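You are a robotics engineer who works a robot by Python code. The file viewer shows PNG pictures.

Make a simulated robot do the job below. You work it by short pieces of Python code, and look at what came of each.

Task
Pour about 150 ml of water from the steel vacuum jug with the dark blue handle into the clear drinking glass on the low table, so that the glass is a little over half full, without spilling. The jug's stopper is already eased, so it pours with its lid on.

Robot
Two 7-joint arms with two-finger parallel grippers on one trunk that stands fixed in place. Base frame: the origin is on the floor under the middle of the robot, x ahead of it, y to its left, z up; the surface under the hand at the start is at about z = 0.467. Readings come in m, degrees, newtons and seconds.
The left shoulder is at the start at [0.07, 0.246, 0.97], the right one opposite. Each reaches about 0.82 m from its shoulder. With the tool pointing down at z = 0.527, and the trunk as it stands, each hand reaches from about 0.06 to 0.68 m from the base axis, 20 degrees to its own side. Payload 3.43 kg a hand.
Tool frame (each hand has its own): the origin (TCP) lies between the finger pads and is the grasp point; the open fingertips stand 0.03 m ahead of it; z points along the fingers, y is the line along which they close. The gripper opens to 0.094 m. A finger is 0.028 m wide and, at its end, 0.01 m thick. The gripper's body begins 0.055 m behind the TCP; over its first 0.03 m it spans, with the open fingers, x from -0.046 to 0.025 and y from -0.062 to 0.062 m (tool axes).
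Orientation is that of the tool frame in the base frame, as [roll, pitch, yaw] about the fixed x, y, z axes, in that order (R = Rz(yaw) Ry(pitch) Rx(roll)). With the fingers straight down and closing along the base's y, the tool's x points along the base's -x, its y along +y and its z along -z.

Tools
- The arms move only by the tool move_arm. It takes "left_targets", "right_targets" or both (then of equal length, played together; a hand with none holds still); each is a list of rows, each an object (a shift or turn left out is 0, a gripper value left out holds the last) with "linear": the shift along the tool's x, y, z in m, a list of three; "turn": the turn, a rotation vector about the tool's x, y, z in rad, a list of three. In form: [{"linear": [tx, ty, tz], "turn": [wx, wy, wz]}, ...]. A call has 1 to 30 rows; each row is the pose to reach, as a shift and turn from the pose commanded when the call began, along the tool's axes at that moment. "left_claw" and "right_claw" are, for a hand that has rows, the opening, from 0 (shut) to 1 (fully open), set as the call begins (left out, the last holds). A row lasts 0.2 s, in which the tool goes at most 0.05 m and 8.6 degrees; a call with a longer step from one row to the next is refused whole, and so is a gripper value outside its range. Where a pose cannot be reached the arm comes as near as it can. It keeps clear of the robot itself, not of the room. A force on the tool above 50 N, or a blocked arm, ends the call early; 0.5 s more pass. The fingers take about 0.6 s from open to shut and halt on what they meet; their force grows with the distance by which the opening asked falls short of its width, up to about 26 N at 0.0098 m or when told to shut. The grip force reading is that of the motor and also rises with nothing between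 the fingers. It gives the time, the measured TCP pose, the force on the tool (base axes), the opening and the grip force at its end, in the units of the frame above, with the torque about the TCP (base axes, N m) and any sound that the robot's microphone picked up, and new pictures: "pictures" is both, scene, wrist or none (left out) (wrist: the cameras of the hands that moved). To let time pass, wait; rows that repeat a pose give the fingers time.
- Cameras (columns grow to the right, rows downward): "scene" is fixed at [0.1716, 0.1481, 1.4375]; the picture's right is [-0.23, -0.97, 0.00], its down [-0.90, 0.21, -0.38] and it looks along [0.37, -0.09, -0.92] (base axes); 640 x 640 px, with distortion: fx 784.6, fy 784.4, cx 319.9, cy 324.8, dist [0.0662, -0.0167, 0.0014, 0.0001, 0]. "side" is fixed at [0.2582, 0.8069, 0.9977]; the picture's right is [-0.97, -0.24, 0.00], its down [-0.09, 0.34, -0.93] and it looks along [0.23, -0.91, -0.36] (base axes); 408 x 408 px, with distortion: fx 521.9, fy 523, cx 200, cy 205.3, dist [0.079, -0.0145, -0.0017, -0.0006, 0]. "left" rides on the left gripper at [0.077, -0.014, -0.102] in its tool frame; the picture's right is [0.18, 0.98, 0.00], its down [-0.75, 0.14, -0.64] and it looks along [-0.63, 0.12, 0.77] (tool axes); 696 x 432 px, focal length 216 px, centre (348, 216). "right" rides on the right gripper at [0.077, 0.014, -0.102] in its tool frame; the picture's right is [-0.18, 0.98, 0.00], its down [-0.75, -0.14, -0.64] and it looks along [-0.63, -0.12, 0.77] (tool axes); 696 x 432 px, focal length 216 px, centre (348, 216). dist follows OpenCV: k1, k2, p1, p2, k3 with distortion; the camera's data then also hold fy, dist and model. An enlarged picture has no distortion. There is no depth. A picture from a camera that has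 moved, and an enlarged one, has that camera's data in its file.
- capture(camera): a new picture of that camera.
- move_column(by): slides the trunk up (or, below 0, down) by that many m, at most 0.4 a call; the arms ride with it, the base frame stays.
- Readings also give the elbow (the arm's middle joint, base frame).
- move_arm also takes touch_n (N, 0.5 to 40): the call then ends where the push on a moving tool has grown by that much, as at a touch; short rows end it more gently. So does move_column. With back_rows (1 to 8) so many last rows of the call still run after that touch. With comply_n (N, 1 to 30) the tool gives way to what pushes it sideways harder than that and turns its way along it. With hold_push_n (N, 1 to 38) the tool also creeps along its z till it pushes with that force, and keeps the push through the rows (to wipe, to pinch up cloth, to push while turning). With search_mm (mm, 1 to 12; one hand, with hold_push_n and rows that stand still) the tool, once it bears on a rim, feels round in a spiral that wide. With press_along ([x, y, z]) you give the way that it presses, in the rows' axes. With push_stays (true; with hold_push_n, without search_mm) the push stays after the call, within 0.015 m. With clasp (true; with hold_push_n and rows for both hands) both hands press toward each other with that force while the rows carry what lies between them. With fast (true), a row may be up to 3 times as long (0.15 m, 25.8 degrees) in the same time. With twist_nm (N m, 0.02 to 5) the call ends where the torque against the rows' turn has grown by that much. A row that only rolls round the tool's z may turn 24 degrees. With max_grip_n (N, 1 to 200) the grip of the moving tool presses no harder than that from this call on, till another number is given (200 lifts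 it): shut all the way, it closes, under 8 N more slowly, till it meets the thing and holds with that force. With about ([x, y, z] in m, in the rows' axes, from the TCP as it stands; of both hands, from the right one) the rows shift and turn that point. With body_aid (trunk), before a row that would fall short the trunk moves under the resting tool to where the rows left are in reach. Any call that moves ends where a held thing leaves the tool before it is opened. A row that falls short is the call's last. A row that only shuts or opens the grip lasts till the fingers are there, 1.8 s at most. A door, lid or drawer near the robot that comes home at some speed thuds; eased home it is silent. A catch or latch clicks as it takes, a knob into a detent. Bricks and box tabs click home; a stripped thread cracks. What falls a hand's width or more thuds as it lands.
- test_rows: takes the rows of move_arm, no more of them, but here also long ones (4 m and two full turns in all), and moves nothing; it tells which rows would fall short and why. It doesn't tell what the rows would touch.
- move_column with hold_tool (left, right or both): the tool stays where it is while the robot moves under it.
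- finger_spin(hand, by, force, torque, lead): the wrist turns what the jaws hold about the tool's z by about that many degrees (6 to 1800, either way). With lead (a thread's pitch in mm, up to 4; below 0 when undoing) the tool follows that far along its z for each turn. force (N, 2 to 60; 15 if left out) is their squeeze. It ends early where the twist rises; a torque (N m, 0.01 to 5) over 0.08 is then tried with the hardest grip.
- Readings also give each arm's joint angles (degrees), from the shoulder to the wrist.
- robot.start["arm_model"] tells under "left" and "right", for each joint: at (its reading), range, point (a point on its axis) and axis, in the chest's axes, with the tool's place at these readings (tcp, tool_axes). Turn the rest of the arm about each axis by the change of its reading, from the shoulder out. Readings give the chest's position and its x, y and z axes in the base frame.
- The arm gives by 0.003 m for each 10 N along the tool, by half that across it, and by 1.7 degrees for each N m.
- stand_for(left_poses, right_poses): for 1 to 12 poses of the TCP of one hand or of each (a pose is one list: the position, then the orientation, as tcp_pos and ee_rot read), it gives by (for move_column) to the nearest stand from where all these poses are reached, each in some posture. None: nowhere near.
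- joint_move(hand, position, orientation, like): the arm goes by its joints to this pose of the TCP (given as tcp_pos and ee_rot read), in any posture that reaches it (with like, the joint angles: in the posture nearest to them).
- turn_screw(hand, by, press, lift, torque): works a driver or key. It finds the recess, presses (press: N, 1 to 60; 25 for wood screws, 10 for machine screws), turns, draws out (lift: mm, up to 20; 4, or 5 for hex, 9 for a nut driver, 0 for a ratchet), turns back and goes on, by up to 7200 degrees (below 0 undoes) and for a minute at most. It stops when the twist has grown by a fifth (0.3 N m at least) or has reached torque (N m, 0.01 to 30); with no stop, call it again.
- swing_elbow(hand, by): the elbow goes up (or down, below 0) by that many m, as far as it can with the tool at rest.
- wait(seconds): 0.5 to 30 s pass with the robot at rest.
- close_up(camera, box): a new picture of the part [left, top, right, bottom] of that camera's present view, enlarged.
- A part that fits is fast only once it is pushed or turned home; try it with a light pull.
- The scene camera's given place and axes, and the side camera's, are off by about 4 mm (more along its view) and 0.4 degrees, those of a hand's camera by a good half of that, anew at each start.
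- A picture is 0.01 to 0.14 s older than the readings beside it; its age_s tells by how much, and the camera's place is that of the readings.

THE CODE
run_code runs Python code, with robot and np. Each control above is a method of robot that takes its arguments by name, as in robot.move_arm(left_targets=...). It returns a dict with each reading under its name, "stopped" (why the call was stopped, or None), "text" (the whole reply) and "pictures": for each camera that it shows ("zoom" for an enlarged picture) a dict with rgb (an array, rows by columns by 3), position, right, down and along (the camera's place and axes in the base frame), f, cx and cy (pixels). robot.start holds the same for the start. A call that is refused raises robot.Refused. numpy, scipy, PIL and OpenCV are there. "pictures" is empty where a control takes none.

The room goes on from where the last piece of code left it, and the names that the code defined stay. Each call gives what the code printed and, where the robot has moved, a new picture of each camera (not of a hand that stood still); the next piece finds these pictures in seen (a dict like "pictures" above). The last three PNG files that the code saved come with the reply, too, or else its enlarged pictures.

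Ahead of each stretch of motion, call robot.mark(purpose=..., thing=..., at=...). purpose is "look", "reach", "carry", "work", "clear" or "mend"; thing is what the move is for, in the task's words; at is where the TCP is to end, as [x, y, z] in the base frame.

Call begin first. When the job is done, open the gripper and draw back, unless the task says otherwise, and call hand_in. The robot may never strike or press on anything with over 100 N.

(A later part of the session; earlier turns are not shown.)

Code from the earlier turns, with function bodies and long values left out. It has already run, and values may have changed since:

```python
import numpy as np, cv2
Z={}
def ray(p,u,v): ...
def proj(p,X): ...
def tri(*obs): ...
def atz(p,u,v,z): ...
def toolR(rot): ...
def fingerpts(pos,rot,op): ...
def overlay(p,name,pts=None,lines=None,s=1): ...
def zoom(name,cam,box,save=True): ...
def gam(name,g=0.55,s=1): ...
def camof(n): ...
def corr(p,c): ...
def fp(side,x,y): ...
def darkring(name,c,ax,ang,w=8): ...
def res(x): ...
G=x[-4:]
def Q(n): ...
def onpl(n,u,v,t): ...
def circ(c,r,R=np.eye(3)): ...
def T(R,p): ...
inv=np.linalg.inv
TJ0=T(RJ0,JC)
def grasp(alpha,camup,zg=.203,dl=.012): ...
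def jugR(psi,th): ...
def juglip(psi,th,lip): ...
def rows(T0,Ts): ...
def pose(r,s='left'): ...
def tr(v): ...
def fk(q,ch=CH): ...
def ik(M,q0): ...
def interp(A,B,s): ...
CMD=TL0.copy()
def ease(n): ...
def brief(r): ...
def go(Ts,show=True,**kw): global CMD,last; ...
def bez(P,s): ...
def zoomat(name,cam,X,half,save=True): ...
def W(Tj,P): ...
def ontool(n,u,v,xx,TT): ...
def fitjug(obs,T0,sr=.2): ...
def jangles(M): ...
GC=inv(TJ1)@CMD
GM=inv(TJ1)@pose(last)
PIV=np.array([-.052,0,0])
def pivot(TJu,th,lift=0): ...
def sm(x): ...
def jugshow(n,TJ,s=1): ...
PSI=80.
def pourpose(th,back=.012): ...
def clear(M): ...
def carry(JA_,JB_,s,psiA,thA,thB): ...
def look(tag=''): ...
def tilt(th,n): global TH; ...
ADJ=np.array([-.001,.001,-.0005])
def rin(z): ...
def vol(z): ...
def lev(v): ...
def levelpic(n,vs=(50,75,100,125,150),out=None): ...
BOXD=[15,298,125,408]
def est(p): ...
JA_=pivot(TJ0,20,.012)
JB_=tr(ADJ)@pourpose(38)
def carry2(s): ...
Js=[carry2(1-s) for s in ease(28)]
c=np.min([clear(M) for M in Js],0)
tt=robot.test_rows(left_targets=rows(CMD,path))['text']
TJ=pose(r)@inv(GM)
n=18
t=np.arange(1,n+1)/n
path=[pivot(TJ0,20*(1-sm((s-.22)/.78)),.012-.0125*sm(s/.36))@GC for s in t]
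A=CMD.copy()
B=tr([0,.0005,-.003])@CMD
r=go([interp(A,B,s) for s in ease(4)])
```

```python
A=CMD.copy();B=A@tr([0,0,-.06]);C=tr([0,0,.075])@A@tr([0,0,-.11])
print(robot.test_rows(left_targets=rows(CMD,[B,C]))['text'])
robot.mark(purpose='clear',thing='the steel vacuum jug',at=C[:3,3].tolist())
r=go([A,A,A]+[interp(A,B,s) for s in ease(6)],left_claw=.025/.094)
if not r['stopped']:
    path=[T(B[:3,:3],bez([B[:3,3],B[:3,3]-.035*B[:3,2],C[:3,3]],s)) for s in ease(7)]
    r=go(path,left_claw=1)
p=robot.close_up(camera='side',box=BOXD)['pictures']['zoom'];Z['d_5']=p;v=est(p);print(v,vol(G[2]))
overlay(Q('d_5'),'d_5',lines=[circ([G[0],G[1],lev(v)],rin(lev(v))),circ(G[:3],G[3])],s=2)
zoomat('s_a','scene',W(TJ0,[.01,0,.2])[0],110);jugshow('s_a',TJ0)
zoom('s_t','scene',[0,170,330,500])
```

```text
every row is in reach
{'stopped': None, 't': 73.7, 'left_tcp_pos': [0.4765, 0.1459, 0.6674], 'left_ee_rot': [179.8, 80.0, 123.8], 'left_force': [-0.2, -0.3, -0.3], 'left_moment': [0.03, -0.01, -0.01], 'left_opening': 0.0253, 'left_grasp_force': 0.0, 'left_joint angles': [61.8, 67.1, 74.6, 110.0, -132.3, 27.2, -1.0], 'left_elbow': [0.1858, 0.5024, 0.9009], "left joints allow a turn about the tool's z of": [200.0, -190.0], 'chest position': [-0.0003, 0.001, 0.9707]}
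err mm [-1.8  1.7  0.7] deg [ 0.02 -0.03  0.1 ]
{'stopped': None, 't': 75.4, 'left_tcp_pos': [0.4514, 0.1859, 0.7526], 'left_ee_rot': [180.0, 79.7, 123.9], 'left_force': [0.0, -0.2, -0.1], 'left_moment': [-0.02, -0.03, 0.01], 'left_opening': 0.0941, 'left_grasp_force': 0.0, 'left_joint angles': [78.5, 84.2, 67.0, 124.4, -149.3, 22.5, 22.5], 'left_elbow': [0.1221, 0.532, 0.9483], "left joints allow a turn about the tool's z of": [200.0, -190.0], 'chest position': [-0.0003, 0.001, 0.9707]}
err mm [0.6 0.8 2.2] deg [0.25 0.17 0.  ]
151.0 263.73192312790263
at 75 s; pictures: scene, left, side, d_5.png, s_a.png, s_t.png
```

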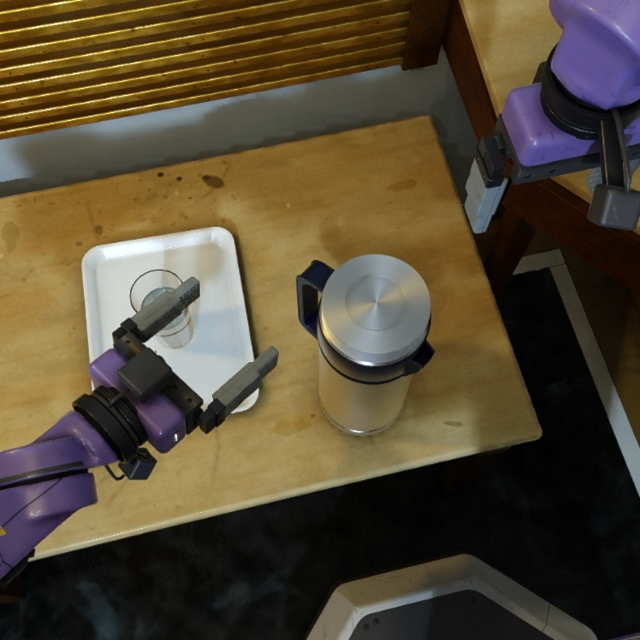

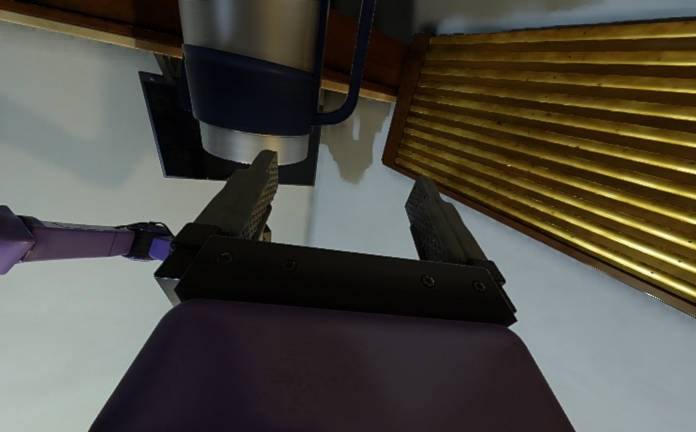

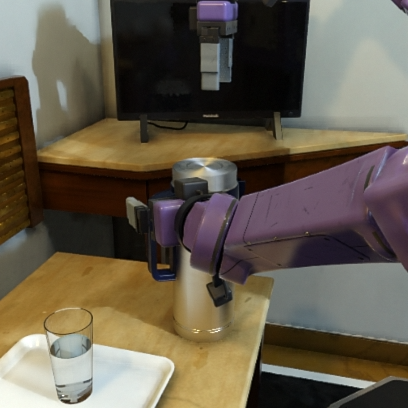

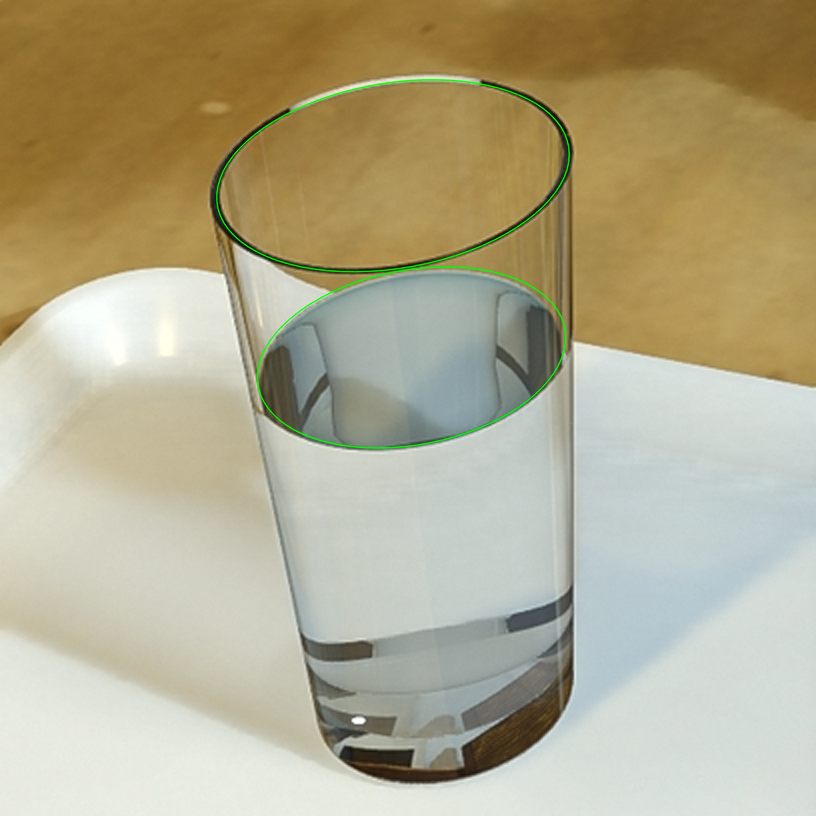

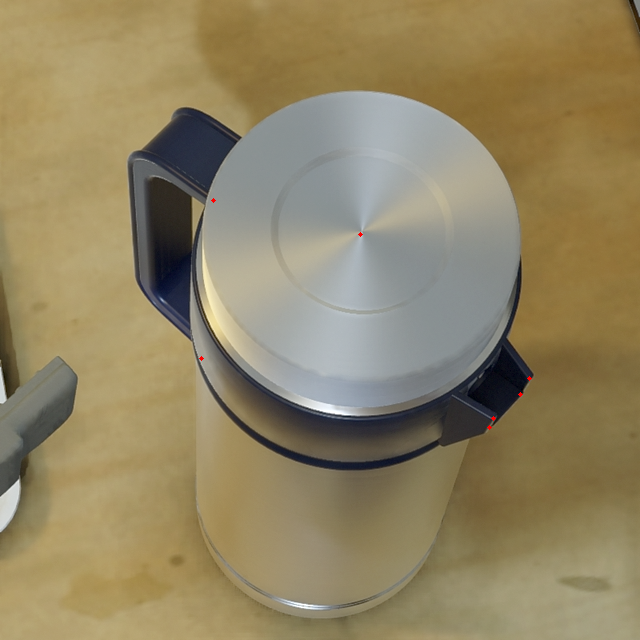

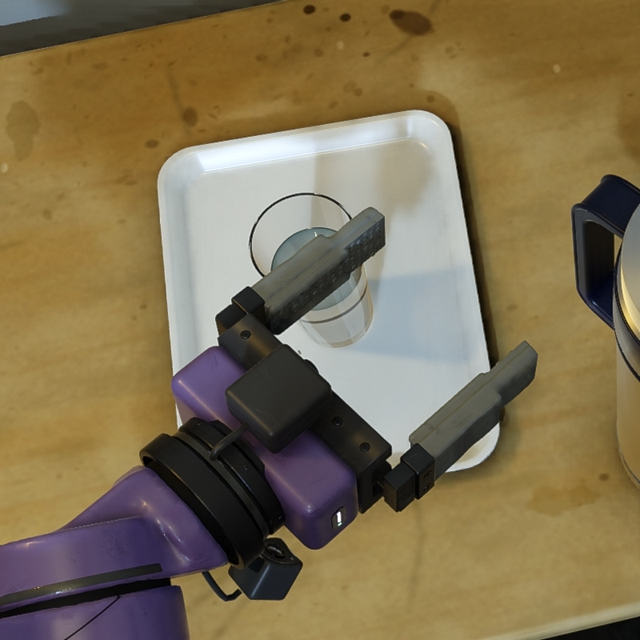

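Request:
hand_in()

```text
Handed in.
```

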